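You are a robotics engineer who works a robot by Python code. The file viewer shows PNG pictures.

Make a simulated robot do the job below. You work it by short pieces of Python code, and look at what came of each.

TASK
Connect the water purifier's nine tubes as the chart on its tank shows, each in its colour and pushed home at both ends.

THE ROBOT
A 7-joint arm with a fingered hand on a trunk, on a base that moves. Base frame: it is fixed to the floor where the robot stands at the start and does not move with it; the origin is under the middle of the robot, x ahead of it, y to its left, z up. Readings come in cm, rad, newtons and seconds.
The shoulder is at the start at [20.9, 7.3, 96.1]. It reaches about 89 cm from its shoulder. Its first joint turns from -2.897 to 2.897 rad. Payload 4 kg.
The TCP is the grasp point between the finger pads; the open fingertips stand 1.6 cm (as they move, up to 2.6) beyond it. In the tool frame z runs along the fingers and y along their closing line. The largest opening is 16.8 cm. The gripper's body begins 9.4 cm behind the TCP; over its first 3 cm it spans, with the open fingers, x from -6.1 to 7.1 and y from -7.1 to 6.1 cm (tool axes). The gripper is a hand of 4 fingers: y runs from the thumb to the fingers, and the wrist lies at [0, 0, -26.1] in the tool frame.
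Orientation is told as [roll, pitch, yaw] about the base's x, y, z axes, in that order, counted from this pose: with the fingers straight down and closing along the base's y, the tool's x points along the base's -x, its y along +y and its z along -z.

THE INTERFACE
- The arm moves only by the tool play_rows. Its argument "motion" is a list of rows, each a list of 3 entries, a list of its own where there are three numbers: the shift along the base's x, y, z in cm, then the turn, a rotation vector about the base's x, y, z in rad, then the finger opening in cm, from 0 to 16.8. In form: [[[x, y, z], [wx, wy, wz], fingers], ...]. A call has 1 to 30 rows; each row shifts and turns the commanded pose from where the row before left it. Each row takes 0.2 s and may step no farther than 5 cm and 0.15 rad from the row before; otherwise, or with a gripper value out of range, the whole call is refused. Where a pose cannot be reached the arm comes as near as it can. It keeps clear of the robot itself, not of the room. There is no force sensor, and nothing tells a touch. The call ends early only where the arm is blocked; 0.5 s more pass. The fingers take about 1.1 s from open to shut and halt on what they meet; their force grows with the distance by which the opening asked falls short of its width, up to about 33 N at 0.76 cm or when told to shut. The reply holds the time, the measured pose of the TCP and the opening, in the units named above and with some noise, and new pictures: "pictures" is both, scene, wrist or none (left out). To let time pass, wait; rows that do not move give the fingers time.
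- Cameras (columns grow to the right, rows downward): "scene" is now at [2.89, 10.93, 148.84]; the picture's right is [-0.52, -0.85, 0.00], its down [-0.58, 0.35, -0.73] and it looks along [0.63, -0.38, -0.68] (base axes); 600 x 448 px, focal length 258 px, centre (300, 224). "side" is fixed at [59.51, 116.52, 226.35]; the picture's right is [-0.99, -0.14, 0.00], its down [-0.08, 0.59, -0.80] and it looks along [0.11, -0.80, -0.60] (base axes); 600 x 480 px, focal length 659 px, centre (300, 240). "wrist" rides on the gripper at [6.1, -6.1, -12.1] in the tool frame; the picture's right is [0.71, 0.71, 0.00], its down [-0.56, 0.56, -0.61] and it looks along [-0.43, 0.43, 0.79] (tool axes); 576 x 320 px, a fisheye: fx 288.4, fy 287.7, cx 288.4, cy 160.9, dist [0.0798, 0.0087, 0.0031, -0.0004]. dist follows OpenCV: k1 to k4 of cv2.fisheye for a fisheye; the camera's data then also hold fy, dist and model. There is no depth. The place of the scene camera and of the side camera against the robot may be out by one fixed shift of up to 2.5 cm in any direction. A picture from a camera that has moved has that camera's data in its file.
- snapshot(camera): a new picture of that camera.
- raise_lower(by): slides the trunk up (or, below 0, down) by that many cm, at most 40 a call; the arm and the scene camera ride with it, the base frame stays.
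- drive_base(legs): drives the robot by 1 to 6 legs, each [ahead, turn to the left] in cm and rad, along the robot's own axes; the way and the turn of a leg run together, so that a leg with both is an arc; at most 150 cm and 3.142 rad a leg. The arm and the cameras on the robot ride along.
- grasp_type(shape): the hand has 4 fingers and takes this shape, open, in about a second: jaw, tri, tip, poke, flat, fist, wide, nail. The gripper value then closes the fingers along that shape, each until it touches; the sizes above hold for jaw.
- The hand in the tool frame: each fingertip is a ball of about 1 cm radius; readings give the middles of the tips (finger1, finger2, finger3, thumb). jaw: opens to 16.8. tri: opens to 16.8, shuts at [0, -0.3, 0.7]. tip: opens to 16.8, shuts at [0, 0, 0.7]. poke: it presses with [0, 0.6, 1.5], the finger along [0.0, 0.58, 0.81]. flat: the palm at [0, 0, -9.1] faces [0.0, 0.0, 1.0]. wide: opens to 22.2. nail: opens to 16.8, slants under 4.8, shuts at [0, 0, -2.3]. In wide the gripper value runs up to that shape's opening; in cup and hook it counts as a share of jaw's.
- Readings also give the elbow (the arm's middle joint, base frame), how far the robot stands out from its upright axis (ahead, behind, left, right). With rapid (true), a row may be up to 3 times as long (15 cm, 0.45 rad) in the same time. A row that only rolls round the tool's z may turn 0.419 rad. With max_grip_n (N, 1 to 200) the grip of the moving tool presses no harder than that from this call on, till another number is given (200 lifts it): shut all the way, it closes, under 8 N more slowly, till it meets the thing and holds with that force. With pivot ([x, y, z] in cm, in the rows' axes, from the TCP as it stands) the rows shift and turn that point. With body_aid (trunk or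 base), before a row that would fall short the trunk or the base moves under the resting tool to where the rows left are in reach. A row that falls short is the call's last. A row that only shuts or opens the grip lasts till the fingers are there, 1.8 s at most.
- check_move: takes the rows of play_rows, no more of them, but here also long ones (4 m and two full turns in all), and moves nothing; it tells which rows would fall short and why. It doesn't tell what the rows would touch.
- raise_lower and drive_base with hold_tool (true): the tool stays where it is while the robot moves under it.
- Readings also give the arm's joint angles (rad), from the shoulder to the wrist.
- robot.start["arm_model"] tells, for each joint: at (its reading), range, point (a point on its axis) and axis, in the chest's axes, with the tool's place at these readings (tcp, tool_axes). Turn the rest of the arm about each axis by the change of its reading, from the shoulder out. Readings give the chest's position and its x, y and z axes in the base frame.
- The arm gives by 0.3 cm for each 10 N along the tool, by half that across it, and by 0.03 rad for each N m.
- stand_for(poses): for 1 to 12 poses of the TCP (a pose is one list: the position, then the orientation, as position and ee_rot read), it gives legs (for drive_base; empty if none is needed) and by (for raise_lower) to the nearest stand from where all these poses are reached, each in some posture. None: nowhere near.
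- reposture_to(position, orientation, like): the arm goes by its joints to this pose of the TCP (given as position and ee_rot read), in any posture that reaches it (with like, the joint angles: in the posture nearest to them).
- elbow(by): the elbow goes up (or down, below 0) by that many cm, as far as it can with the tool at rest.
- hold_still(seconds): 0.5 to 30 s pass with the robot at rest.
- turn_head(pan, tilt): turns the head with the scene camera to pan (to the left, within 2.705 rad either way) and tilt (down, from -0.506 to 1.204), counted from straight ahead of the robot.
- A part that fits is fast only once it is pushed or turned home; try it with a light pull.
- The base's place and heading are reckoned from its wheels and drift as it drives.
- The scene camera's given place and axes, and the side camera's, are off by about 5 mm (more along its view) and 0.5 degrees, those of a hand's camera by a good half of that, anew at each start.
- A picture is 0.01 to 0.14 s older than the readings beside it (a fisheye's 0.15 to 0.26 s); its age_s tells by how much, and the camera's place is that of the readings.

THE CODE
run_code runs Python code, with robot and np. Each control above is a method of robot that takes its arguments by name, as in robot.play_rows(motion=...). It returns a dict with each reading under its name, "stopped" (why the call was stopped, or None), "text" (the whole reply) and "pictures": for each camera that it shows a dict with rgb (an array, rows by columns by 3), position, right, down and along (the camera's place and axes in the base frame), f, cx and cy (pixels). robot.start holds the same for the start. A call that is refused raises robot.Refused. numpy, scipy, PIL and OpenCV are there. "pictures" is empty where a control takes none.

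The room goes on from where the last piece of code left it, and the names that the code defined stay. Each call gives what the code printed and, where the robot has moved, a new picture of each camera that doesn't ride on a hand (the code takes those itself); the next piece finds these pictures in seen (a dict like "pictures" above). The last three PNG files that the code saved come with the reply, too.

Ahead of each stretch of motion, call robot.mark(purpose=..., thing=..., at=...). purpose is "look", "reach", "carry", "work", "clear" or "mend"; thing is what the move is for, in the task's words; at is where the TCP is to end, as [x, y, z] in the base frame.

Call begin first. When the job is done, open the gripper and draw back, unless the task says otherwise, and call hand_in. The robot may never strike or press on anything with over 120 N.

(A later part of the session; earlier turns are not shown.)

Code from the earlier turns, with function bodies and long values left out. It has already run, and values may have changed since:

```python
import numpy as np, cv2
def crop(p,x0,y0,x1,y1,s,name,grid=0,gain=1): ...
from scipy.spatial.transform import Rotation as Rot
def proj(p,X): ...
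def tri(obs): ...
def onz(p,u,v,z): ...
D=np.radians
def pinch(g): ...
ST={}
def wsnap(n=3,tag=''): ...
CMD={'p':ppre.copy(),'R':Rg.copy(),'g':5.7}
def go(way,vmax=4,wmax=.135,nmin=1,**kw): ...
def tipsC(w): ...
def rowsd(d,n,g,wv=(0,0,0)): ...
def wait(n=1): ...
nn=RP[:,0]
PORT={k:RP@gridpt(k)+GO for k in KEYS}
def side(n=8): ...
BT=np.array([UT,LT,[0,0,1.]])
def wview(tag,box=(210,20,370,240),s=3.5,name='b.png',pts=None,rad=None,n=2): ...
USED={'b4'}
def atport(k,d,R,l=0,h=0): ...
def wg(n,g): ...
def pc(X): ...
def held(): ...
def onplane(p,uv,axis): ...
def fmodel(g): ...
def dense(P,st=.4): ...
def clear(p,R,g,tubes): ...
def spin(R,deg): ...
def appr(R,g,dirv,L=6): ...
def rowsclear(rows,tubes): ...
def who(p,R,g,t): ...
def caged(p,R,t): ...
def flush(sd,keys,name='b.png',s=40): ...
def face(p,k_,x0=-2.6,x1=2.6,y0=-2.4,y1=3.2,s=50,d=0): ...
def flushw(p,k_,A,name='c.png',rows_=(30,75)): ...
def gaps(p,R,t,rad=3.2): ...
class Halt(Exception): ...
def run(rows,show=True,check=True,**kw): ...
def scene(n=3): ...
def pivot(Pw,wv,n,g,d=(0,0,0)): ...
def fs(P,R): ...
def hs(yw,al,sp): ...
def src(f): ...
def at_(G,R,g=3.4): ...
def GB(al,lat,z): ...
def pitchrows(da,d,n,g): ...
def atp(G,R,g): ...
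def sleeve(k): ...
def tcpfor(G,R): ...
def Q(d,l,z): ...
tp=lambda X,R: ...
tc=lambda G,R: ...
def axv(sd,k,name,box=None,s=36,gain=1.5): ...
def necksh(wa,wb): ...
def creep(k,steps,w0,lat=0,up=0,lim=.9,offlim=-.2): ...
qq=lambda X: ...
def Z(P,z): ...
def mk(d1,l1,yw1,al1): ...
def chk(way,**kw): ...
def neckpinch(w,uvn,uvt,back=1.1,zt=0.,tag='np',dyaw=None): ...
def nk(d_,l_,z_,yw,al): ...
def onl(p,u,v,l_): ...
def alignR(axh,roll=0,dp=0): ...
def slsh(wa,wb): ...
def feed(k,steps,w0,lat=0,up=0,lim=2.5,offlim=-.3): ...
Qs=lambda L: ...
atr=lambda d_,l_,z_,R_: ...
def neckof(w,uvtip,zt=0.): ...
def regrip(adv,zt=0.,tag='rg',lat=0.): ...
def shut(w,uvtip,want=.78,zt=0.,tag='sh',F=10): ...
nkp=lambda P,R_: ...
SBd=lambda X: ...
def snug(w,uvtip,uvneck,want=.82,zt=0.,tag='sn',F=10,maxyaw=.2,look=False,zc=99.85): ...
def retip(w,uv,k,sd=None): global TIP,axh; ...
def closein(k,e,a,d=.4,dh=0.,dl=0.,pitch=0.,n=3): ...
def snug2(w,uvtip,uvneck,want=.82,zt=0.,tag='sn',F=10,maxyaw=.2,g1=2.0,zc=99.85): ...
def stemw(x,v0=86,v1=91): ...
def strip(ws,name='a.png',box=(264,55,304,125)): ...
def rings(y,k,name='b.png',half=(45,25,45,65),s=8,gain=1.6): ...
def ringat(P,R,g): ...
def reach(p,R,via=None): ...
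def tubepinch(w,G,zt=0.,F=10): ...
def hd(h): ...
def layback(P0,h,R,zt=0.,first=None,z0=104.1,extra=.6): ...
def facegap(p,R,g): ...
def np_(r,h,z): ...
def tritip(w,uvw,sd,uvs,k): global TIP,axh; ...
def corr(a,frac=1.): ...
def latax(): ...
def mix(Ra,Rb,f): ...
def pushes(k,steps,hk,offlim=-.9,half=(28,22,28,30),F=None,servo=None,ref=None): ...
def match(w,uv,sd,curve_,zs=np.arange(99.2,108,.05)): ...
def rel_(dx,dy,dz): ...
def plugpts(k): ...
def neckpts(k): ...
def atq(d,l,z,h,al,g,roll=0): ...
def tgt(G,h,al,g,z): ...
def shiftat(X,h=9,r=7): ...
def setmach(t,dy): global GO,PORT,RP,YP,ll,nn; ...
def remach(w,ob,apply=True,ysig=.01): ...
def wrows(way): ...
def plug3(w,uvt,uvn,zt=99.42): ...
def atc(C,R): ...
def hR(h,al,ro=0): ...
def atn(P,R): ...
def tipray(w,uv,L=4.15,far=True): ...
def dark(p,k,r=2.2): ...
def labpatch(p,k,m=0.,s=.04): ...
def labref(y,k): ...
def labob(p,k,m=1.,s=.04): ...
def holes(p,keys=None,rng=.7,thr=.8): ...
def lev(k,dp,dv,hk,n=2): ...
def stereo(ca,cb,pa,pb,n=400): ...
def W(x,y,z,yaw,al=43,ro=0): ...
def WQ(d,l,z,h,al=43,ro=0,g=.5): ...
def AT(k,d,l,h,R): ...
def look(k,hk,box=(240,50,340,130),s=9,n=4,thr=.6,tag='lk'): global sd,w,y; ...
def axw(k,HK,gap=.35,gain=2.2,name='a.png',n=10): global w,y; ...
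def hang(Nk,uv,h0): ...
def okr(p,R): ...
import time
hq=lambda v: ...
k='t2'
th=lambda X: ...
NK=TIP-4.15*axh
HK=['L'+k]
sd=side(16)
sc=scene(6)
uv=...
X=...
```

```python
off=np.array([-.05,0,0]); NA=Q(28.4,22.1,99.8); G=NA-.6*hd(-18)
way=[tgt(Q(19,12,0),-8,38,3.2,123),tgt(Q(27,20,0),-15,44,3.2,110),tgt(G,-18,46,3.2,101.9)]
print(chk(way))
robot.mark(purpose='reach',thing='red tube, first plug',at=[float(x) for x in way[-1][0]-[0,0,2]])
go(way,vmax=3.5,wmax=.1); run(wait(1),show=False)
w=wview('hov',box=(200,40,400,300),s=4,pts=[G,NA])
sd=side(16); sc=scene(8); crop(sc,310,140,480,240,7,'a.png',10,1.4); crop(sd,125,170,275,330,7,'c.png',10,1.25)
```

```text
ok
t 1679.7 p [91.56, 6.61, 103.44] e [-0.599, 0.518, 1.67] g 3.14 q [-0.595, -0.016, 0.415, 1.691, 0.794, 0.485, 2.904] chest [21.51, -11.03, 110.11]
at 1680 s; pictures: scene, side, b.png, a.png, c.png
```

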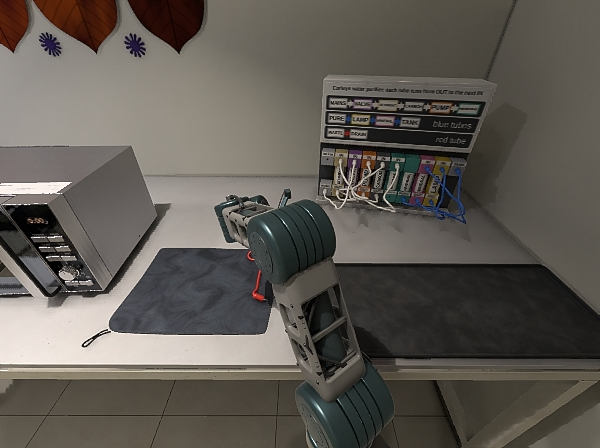

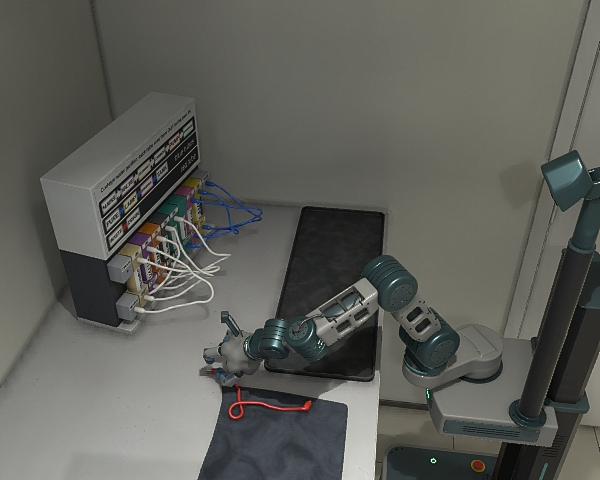

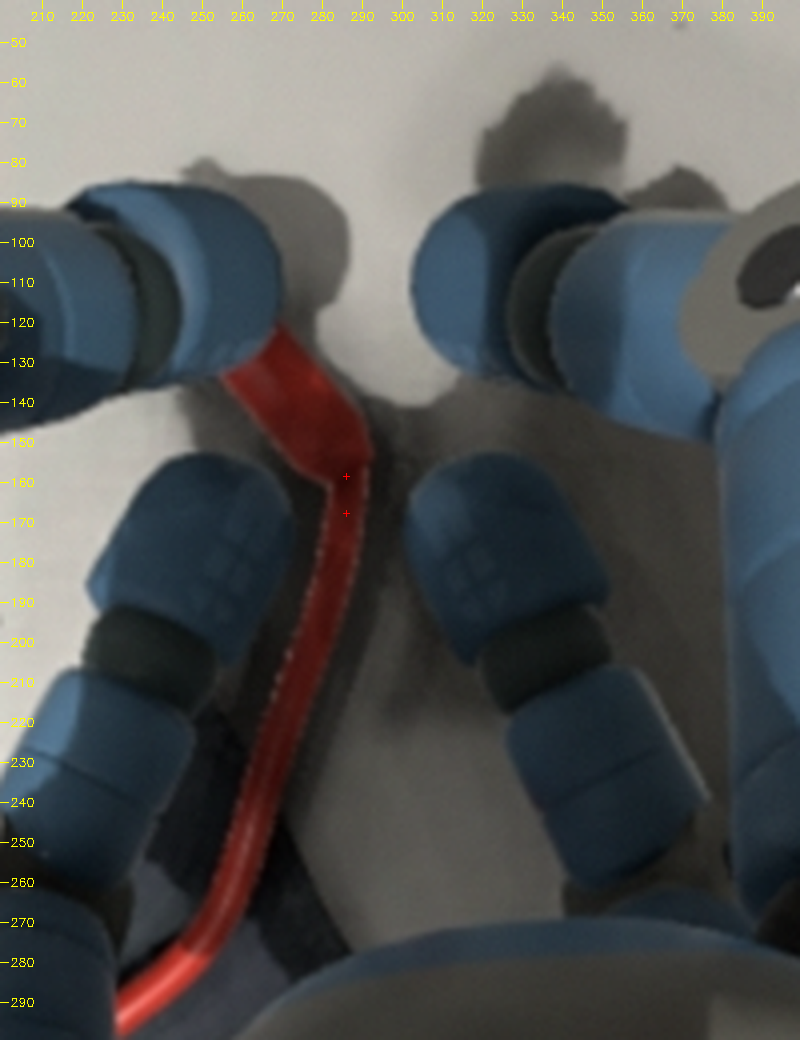

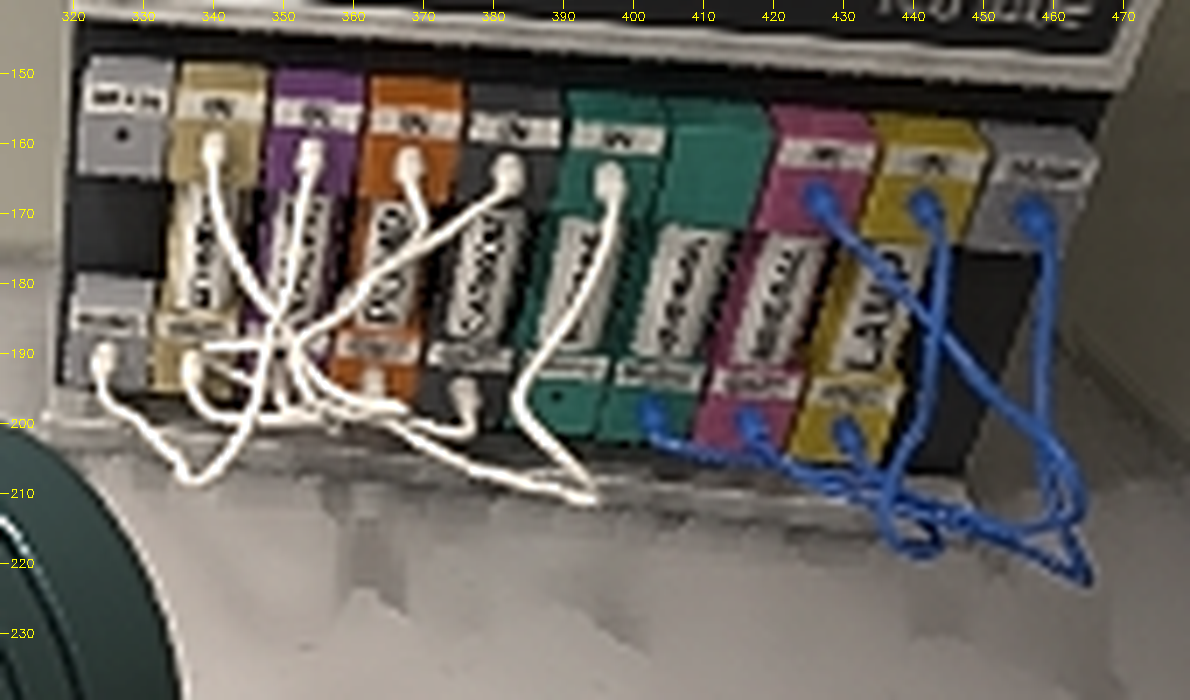

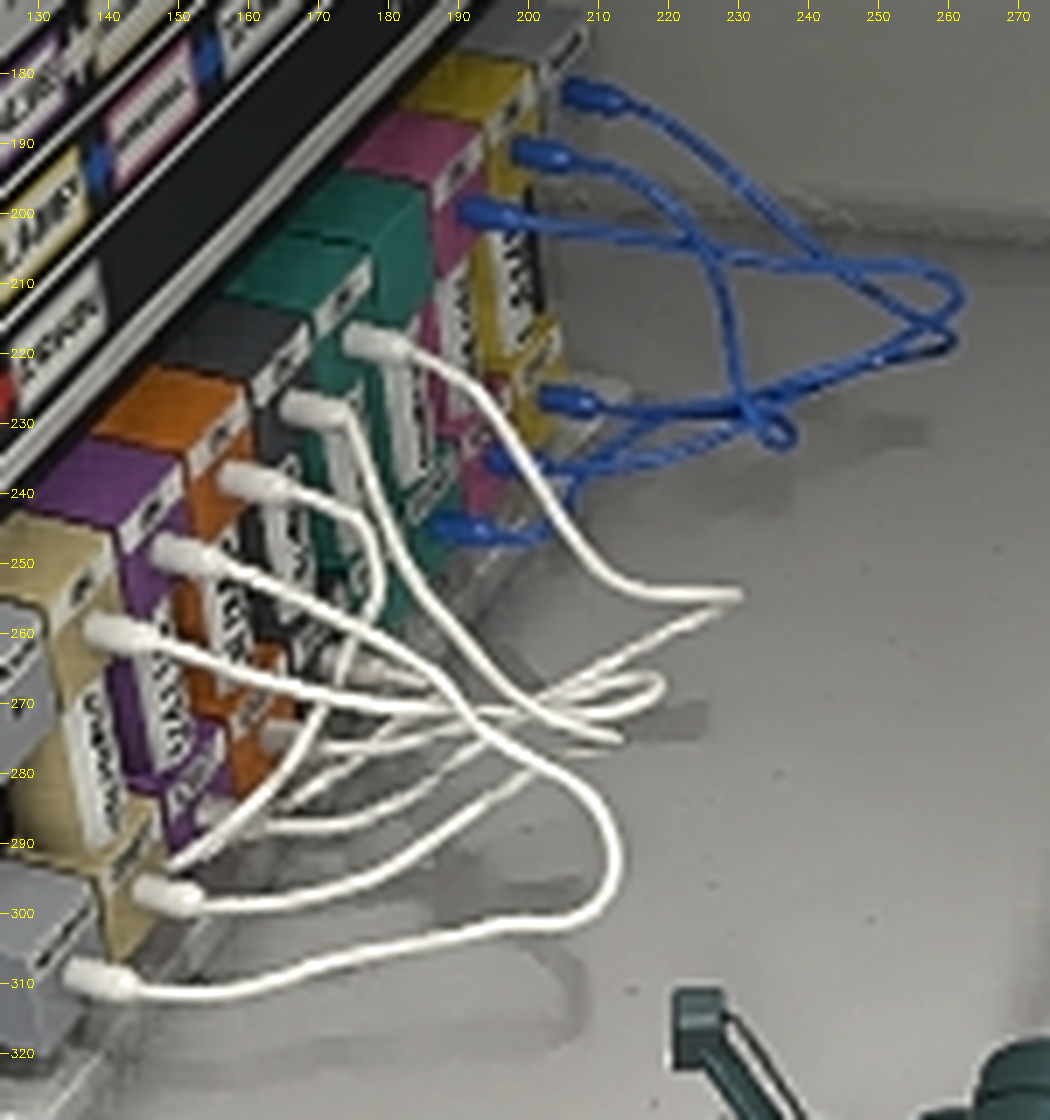

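```python
SD0,SC0=sd,sc
X,r_=tri([(w,286.3,158.5),(sd,222.5,370)]); print(qq(X),r_)
N=onz(w,286.3,158.5,99.8); G=N-.6*hd(-18); print(qq(N))
R=CMD['R']; g0=CMD['g']; o_=(w['pt']+w['Rt']@pinch(g0))-(CMD['p']+R@pinch(g0)); print(o_); o_[2]=0
p1=at_(Z(G-o_,100.2),R,g0); p2=at_(Z(G-o_,99.93),R,.5); d0=p1-CMD['p']; d=p2-p1
run(rowsd(d0*[.75,.75,.4],1,g0)+rowsd(d0*[.25,.25,.6],1,g0)+wg(1,g0)+rowsd(d*.6,1,2.0)+rowsd(d*.4,1,.5)+wg(3,.5),max_grip_n=12,show=False); held()
w=wview('sn',box=(220,50,350,280),s=4); print(tipsC(w)[:,2].round(2),(np.array(ST['fingertips'])@BT.T).round(2).tolist(),ST['joint angles'])
```

```text
[[ 28.41  22.12 100.2 ]] [0.03, 0.03]
[[28.4  22.09 99.8 ]]
[-0.18 -0.01 -0.18]
t 1682.1 d 1.92 g 1.33
[101.26  99.95  99.94 101.24] [[0.74, -0.71, 0.36], [-0.95, -0.96, 0.55], [-1.0, 0.95, 0.52], [0.8, 0.76, 0.45]] [-0.604, -0.016, 0.442, 1.751, 0.77, 0.429, 2.974]
at 1683 s; pictures: scene, side, b.png
```

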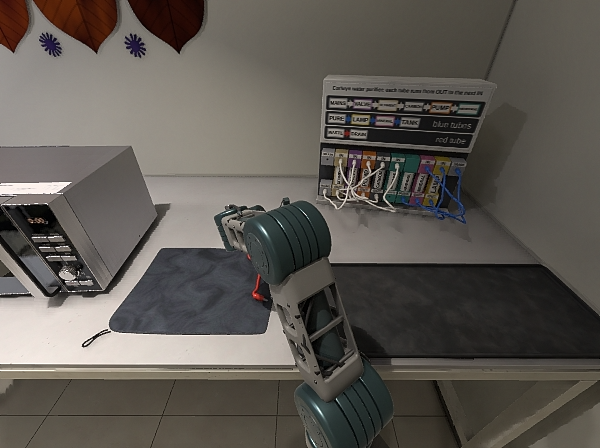

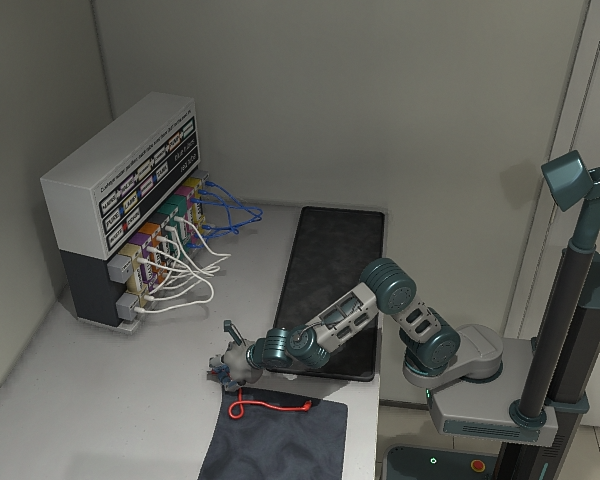

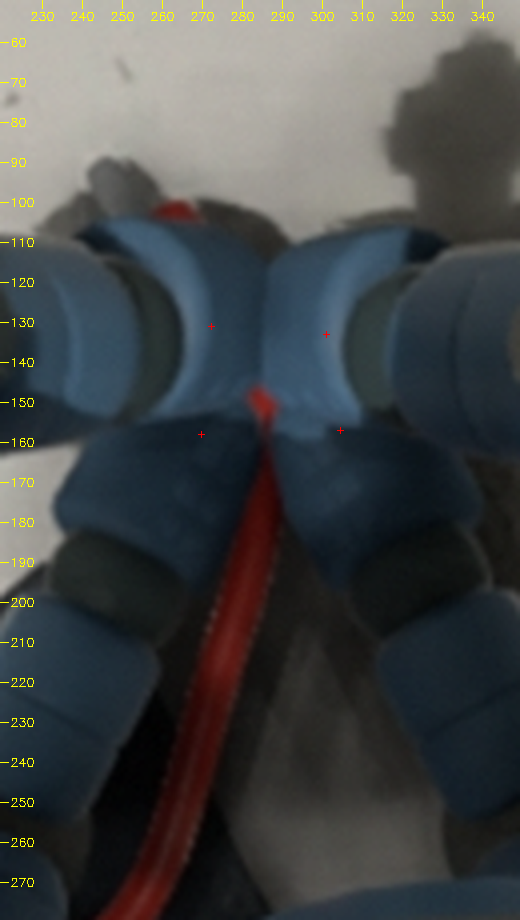

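```python
robot.mark(purpose='carry',thing='red tube, first plug to WASTE',at=[float(x) for x in atport('b5',0,hR(0,45,20))])
NK=BT.T@np.array([-0.87,-0.0,1.22]); Nw=CMD['p']+CMD['R']@NK
run(rowsd([0,0,.7],1,.5)+pivot(Nw,[0,0,D(22)],4,.5,hd(90)*1.2-hd(10)*.4)+wait(1),show=False); held()
w=wview('sn',box=(220,50,350,280),s=4); print(tipsC(w)[:,2].round(2),(np.array(ST['fingertips'])@BT.T).round(2).tolist(),ST['joint angles'])
```

```text
t 1684.5 d 1.82 g 1.12
[101.71 100.52 100.64 101.81] [[0.67, -0.64, 0.46], [-0.93, -0.91, 0.57], [-0.88, 0.91, 0.44], [0.74, 0.65, 0.38]] [-0.485, -0.047, 0.232, 2.005, 0.463, 0.229, 2.758]
at 1685 s; pictures: scene, side, b.png
```

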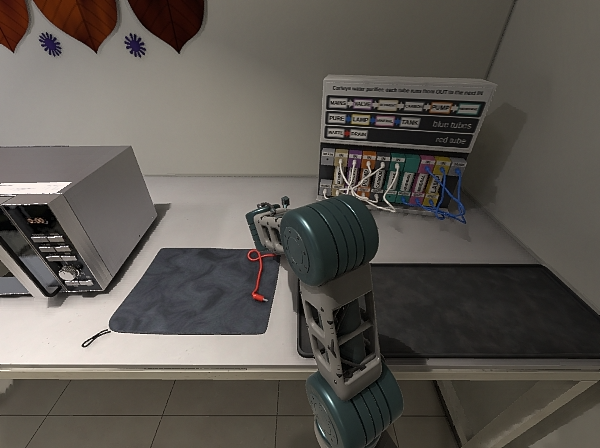

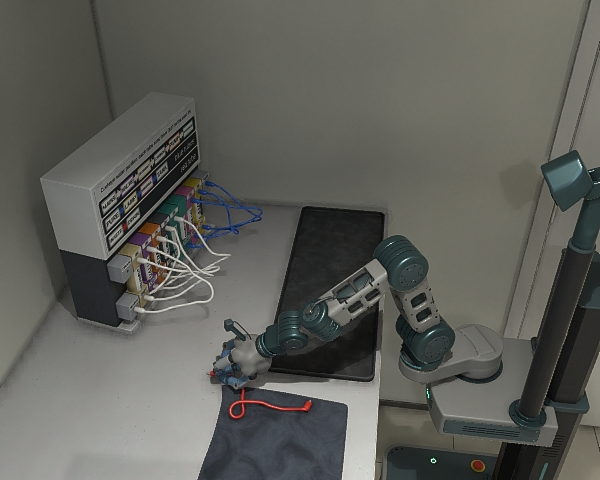

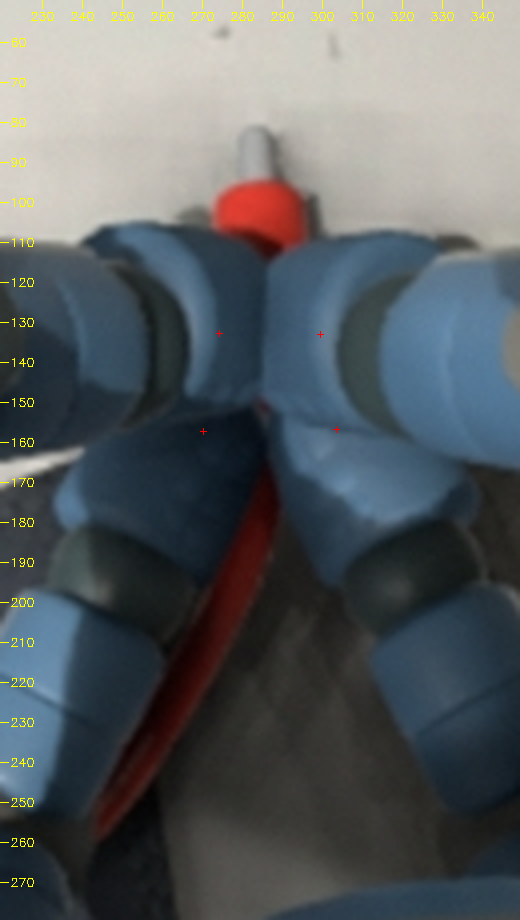

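```python
run(rowsd([0,0,-.55],1,.5)+wg(1,.5),show=False,check=False)
run(wg(2,.5)+rowsd([0,0,2.4],3,.5)+wait(1),show=False,check=False,max_grip_n=22); held()
w=wview('sn',box=(220,50,350,280),s=4); print(tipsC(w)[:,2].round(2),(np.array(ST['fingertips'])@BT.T).round(2).tolist())
sd=side(12); crop(sd,190,330,330,430,7.5,'a.png',10,1.2)
WE=stereo([(182,219.5),(194,226),(201,238),(208,250),(216,254.5),(230,254.5),(222,258.5),(210,265),(198,271.5),(185,275.5),(171,276.3)],[(397,168),(396,178),(390,187),(384,195),(385,200),(394,210.5),(385,209.5),(377,207),(368,201.5),(363,196.5)],SD0,SC0)
print(qq(WE[::len(WE)//14]).tolist())
```

```text
t 1689.2 d 1.61 g 1.17
[103.53 102.48 102.48 103.59] [[0.59, -0.63, 0.33], [-0.78, -0.79, 0.47], [-0.83, 0.82, 0.4], [0.74, 0.65, 0.38]]
[[2.51, -9.88, 118.8], [5.11, -9.47, 118.47], [6.88, -9.42, 116.94], [8.71, -8.32, 115.38], [10.55, -7.14, 114.01], [12.85, -5.94, 113.2], [15.3, -6.01, 112.82], [17.87, -6.43, 113.18], [14.76, -9.35, 109.05], [12.33, -9.07, 107.12], [10.38, -7.89, 105.96], [8.8, -5.85, 105.5], [7.25, -3.84, 105.51], [5.84, -1.6, 106.04], [3.95, 0.08, 106.64]]
at 1692 s; pictures: scene, side, b.png, a.png
```

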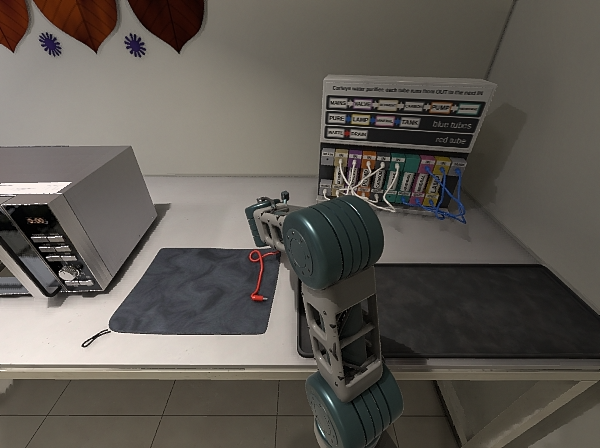

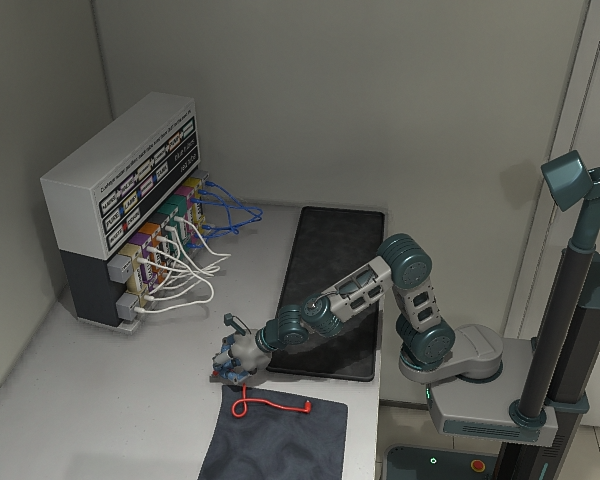

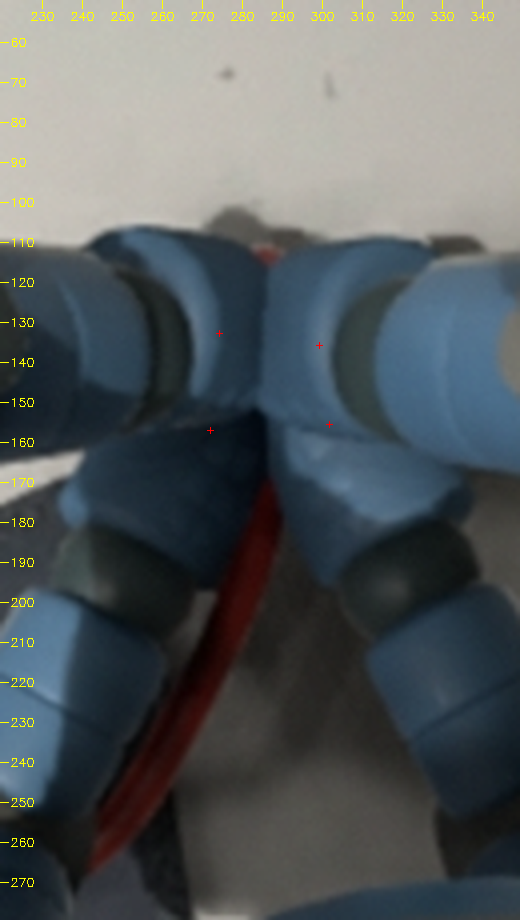

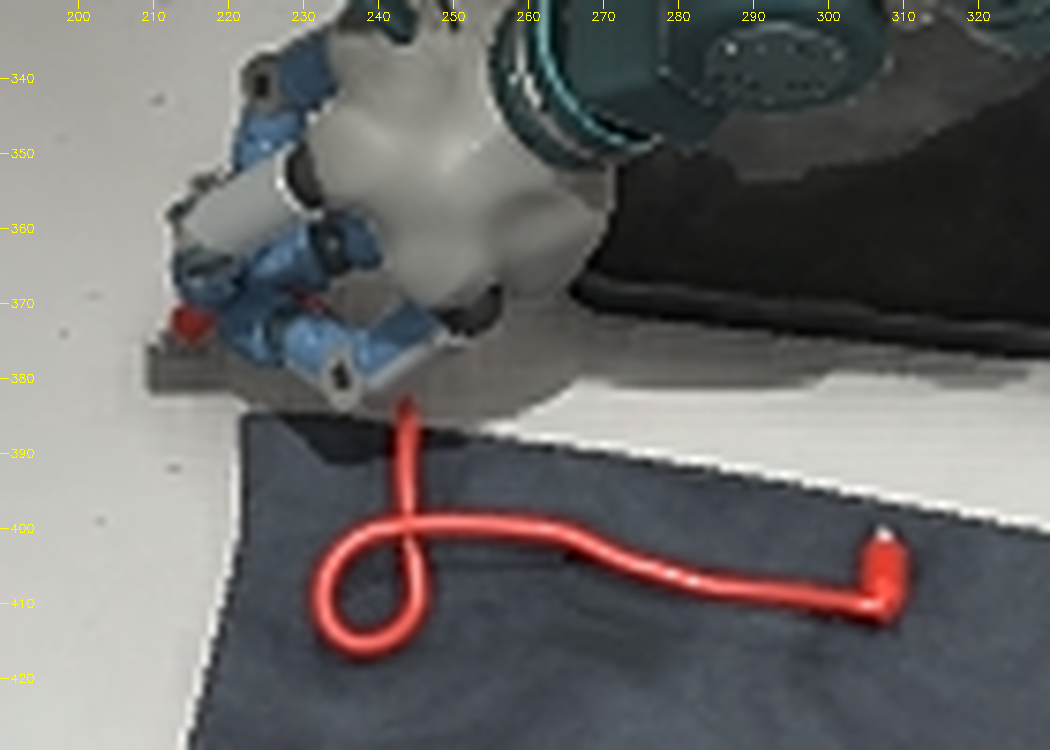

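```python
robot.mark(purpose='mend',thing='red tube, first plug',at=[float(x) for x in CMD['p']-[0,0,2.3]])
a=hd(4); R=CMD['R']; G=CMD['p']+R@pinch(.5)
p0=at_(Z(G-.6*a,100.0),R,.5); d=p0-CMD['p']
run(rowsd(d*[.6,.6,.35],1,.5)+rowsd(d*[.3,.3,.35],1,.5)+rowsd(d*[.1,.1,.3],1,.5)+wg(1,.5),show=False,check=False,max_grip_n=12)
w=wview('sn',box=(220,50,350,280),s=4,name='a.png'); print(tipsC(w)[:,2].round(2))
p1=at_(Z(G-.6*a,100.25),R,2.2); d=p1-CMD['p']
run(rowsd(d*.4,1,1.6)+rowsd(d*.6,1,2.2)+wg(1,2.2),show=False,check=False)
w=wview('hov',box=(220,50,350,280),s=4); print(tipsC(w)[:,2].round(2))
```

```text
[101.25 100.17 100.17 101.38]
[102.23 100.17 100.14 102.26]
at 1695 s; pictures: scene, side, a.png, b.png
```

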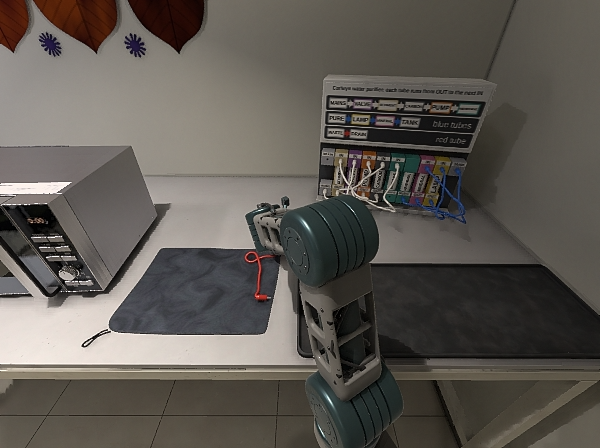

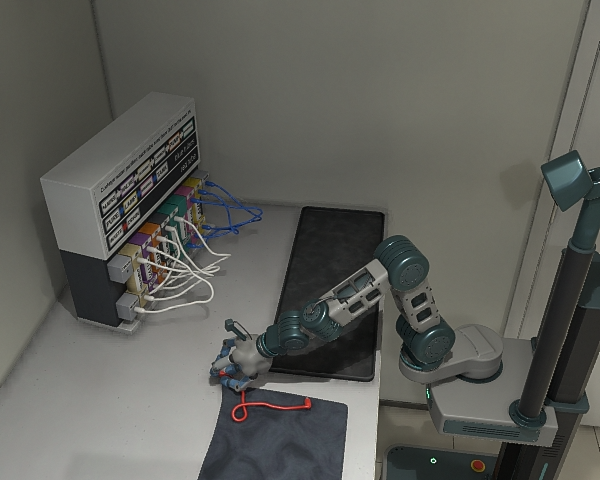

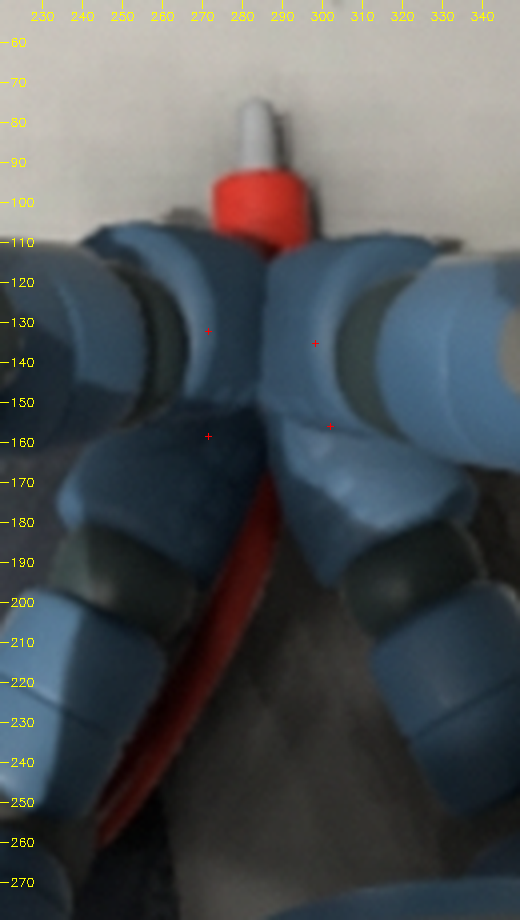

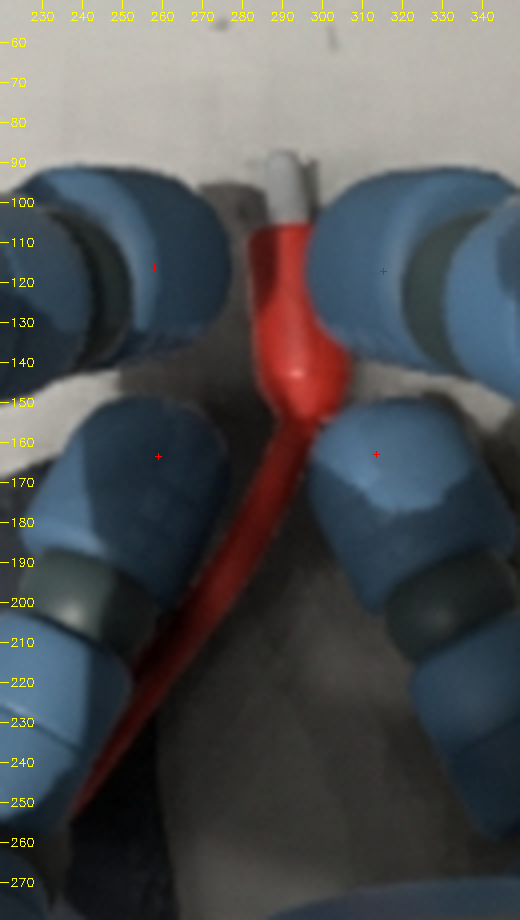

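```python
N=onz(w,295,154,99.75); m=tipsC(w)[1:3].mean(0); ah=(N-m)@a; print('ahead',ah.round(2),'left',((N-m)@hd(94)).round(2))
R=CMD['R']; G=CMD['p']+R@pinch(2.2)+a*np.clip(ah-.48,-.1,.25)-hd(94)*.15
p2=at_(Z(G,99.92),R,.5); d=p2-CMD['p']
run(rowsd(d*.6,1,1.4)+rowsd(d*.4,1,.5)+wg(3,.5),max_grip_n=12,show=False,check=False); held()
w=wview('sn',box=(220,50,350,280),s=4,name='a.png'); print(tipsC(w)[:,2].round(2),(np.array(ST['fingertips'])@BT.T).round(2).tolist())
robot.mark(purpose='carry',thing='red tube, first plug to WASTE',at=[float(x) for x in atport('b5',0,hR(0,45,20))])
run(wg(2,.5)+rowsd([0,0,2.2],3,.5)+wait(1),show=False,check=False,max_grip_n=20); held()
w=wview('sn',box=(220,50,350,280),s=4); print(tipsC(w)[:,2].round(2),(np.array(ST['fingertips'])@BT.T).round(2).tolist())
```

```text
ahead 0.59 left -0.5
t 1696.0 d 1.65 g 0.83
[101.2  100.13 100.   101.19] [[0.71, -0.71, 0.5], [-0.78, -0.76, 0.56], [-0.87, 0.88, 0.64], [0.69, 0.75, 0.51]]
t 1697.7 d 1.65 g 0.87
[103.31 102.24 102.12 103.34] [[0.62, -0.67, 0.42], [-0.78, -0.76, 0.56], [-0.87, 0.88, 0.64], [0.64, 0.64, 0.4]]
at 1698 s; pictures: scene, side, a.png, b.png
```

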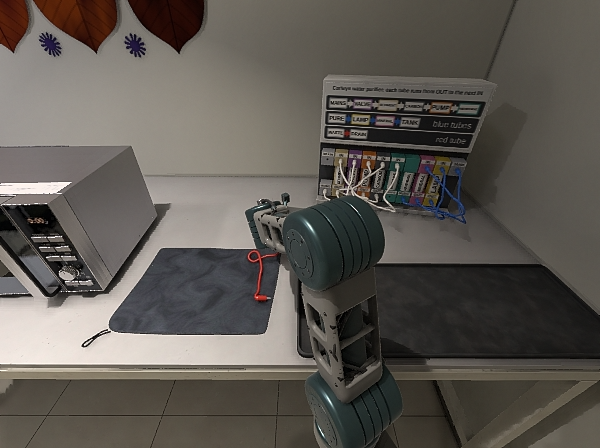

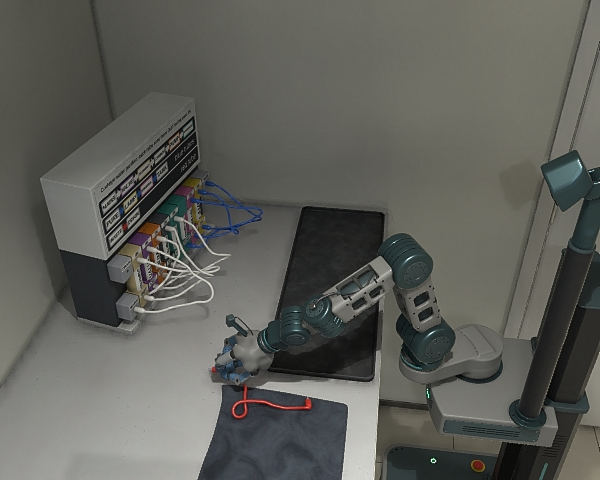

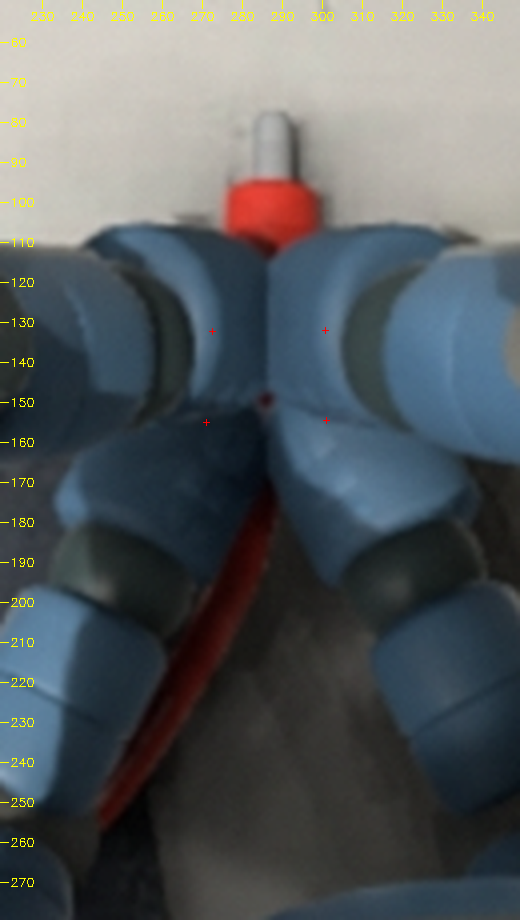

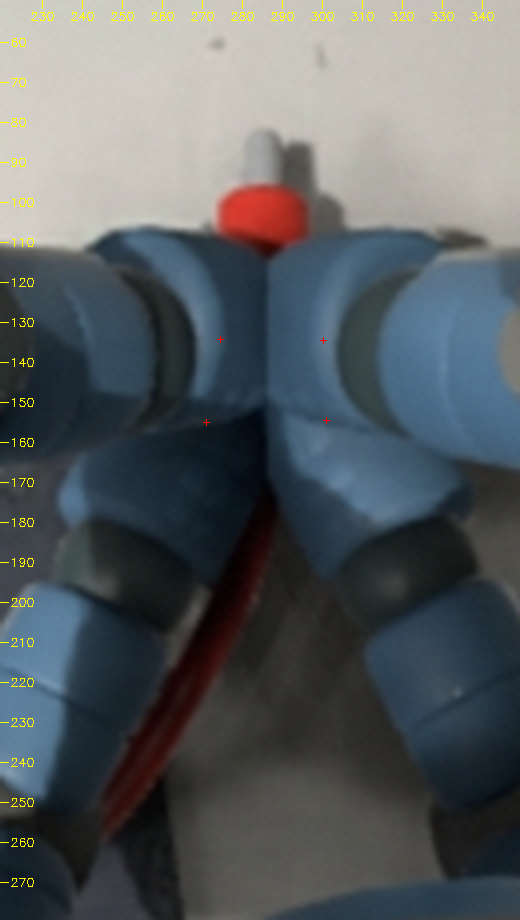

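```python
NK=BT.T@np.array([-0.9,0.0,1.35])
way=[WQ(31,23.5,110,4,36),WQ(34,23,121,4,29),WQ(35,21,131,4,26)]
print(chk(way,vmax=2.2,wmax=.07)); go(way,vmax=2.2,wmax=.07); run(wait(1),show=False); held()
w=wview('lift',box=(220,50,350,280),s=4)
sd=side(10); crop(sd,190,240,340,430,5.5,'a.png',10,1.2)
```

```text
ok
t 1701.5 p [83.79, 7.25, 132.39] e [-0.964, 0.689, 1.849] g 0.87 q [-0.7, -0.068, -0.222, 1.641, 0.972, 0.546, 2.213] chest [21.59, -11.12, 110.08]  
t 1702.0 d 1.68 g 0.87
at 1705 s; pictures: scene, side, b.png, a.png
```

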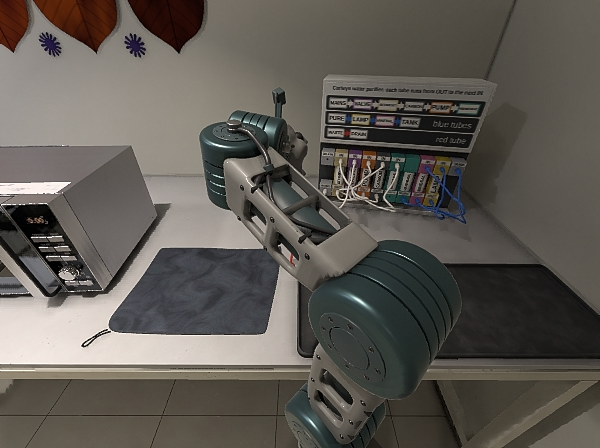

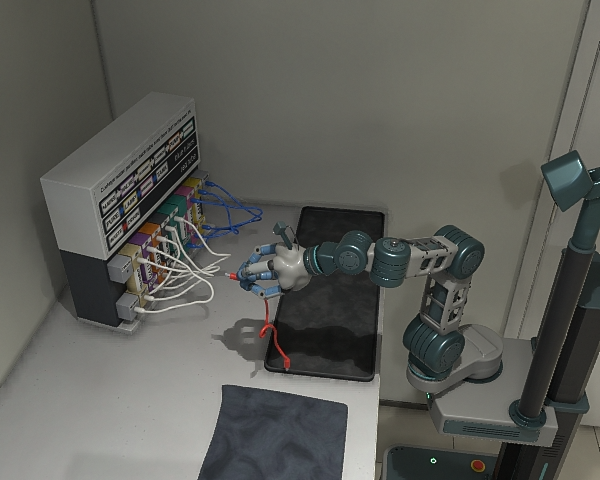

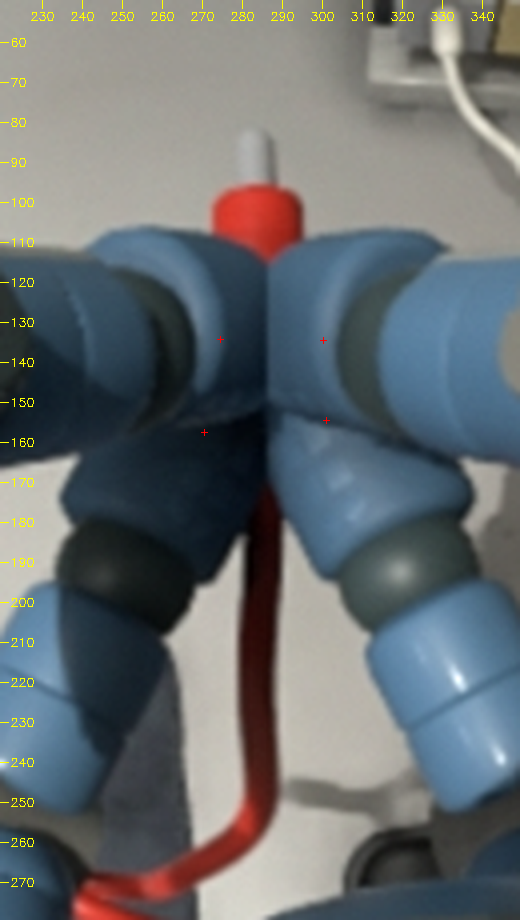

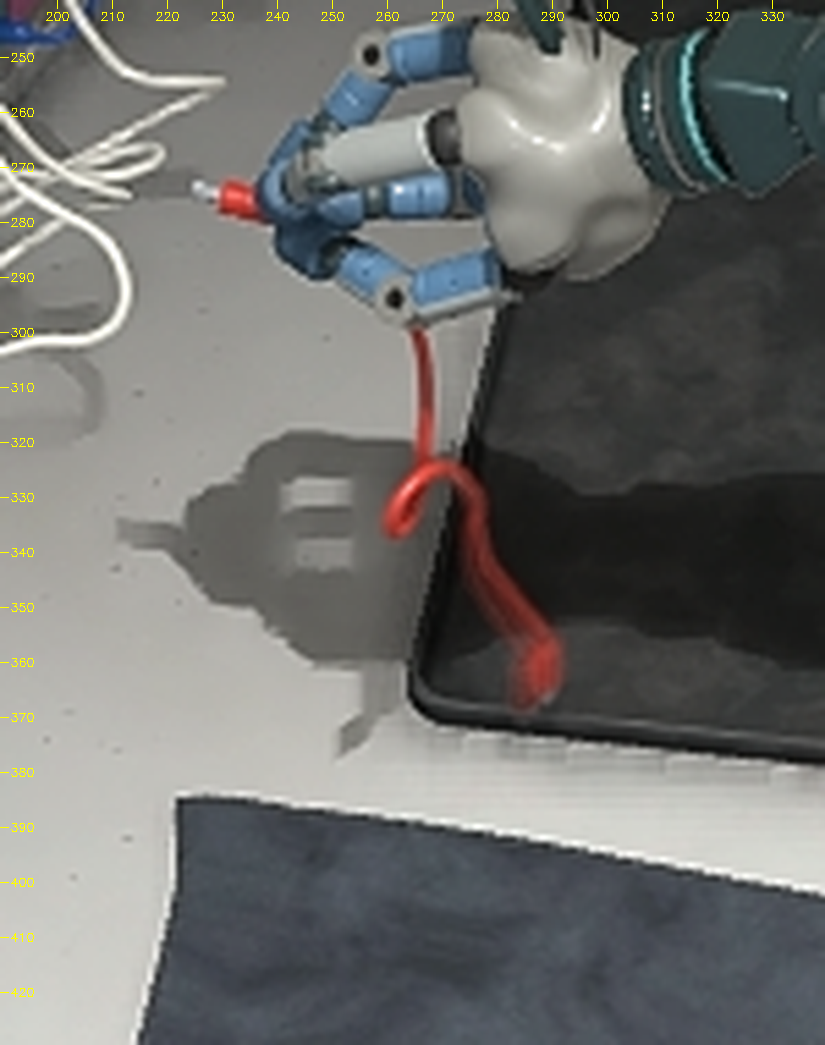

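```python
def rch(G,h,al):
    p,R,g=tgt(G,h,al,3.2,100.2); via=tgt(G,h*.5,(al+30)/2,3.2,115)[:2]
    rows=[]; pp,RR=CMD['p'],CMD['R']
    for p_,R_ in (via,(p,R)):
        rows.append([[float(x) for x in p_-pp],[float(x) for x in Rot.from_matrix(R_@RR.T).as_rotvec()],3.4]); pp,RR=p_,R_
    t=robot.check_move(motion=rows)['text']
    return 'ok' if t.startswith('every row') else ('alt' if 'another posture' in t else 'no')+t[t.find('(row')+7:t.find('(row')+20]
for G,hs in ((Q(25,4,0),(60,90,110,130,150)),(Q(24,-24,0),(-40,-60,-80,-100,-120))):
    for al in (43,60,80): print(qq(G),al,[(h,rch(G,h,al)) for h in hs])
sd=side(3); sc=scene(3); crop(sd,240,280,310,380,9,'a.png',5,1.2); w=wsnap(3); crop(w,150,200,400,320,4,'b.png',10,1.6)
```

```text
[[25.  4.  0.]] 43 [(60, 'ok'), (90, 'ok'), (110, 'no joint 5 at i'), (130, 'no joint 5 at i'), (150, 'no joint 5 at i')]
[[25.  4.  0.]] 60 [(60, 'ok'), (90, 'ok'), (110, 'no joint 5 at i'), (130, 'no joint 5 at i'), (150, 'no joint 5 at i')]
[[25.  4.  0.]] 80 [(60, 'ok'), (90, 'ok'), (110, 'alt joint 5 at i'), (130, 'alt joint 5 at i'), (150, 'alt joint 5 at i')]
[[ 24. -24.   0.]] 43 [(-40, 'ok'), (-60, 'ok'), (-80, 'ok'), (-100, 'no joint 5 at i'), (-120, 'no joint 5 at i')]
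[[ 24. -24.   0.]] 60 [(-40, 'ok'), (-60, 'ok'), (-80, 'ok'), (-100, 'no joint 5 at i'), (-120, 'no joint 5 at i')]
[[ 24. -24.   0.]] 80 [(-40, 'ok'), (-60, 'ok'), (-80, 'ok'), (-100, "alt the arm can'"), (-120, "alt the arm can'")]
at 1713 s; pictures: scene, side, a.png, b.png
```

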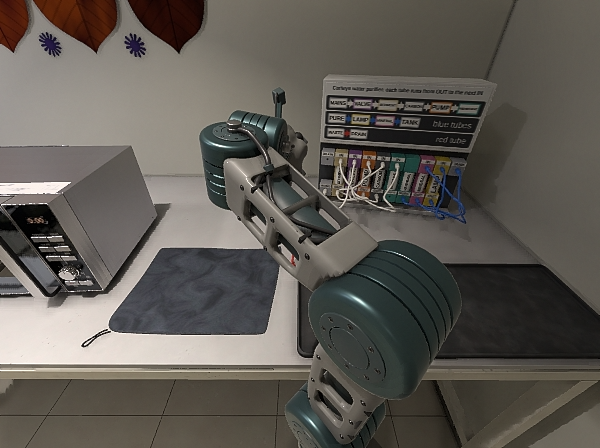

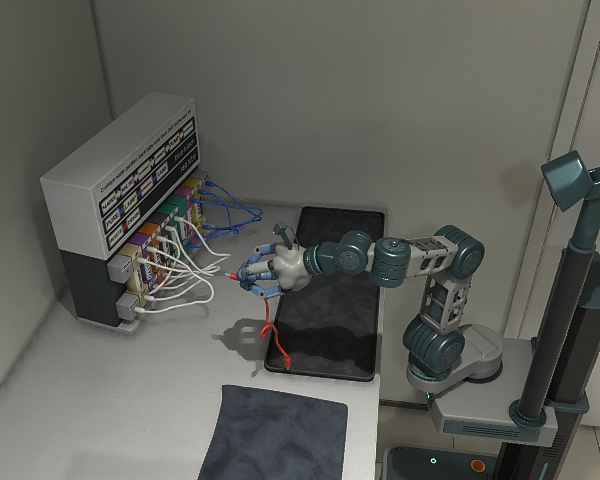

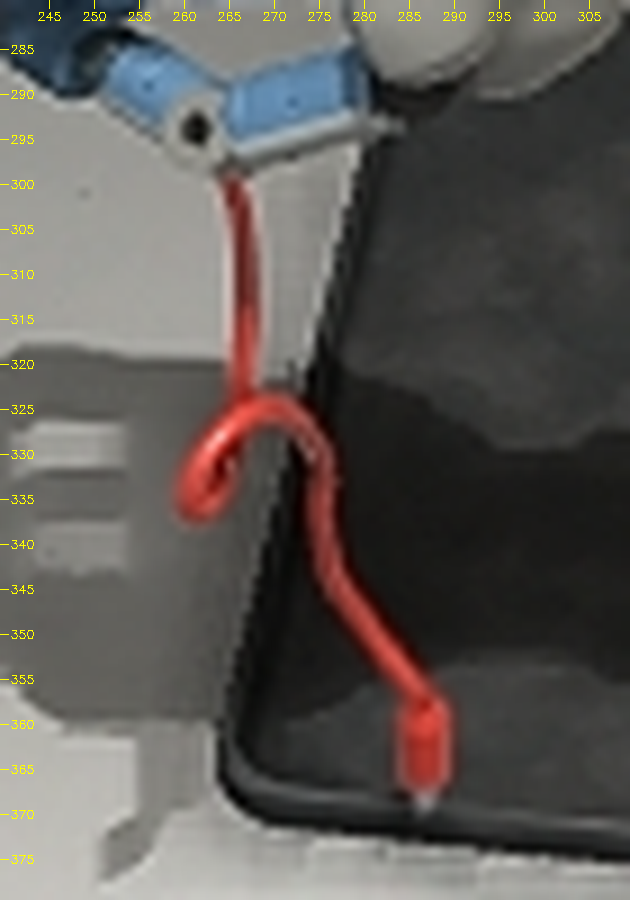

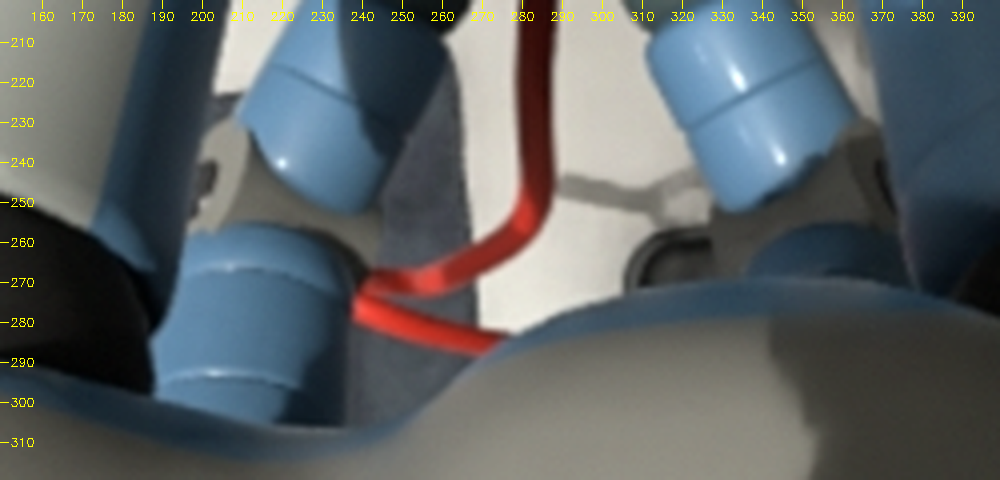

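```python
for z in (100,102,104,106): print(z,qq(onz(sd,287,369,z)))
way=[WQ(30,8,133.5,2,26),WQ(22,-13,134,-3,25),WQ(16,-29.5,133,-8,25)]
print(chk(way,vmax=3,wmax=.07)); go(way,vmax=3,wmax=.07); run(wait(2),show=False); held(); time.sleep(1.5)
w=wview('lift',box=(200,50,380,320),s=3.5)
sd=side(8); crop(sd,180,120,340,300,6,'a.png',10,1.4)
```

```text
100 [[ 43.43  16.22 100.  ]]
102 [[ 44.08  17.92 102.  ]]
104 [[ 44.73  19.61 104.  ]]
106 [[ 45.38  21.31 106.  ]]
ok
t 1717.9 p [91.99, -46.13, 134.47] e [-0.996, 0.693, 1.624] g 0.87 q [0.698, -0.138, 0.119, 1.229, -0.253, 0.649, 2.421] chest [21.58, -11.14, 110.08]  
t 1718.6 d 1.68 g 0.87
at 1722 s; pictures: scene, side, b.png, a.png
```

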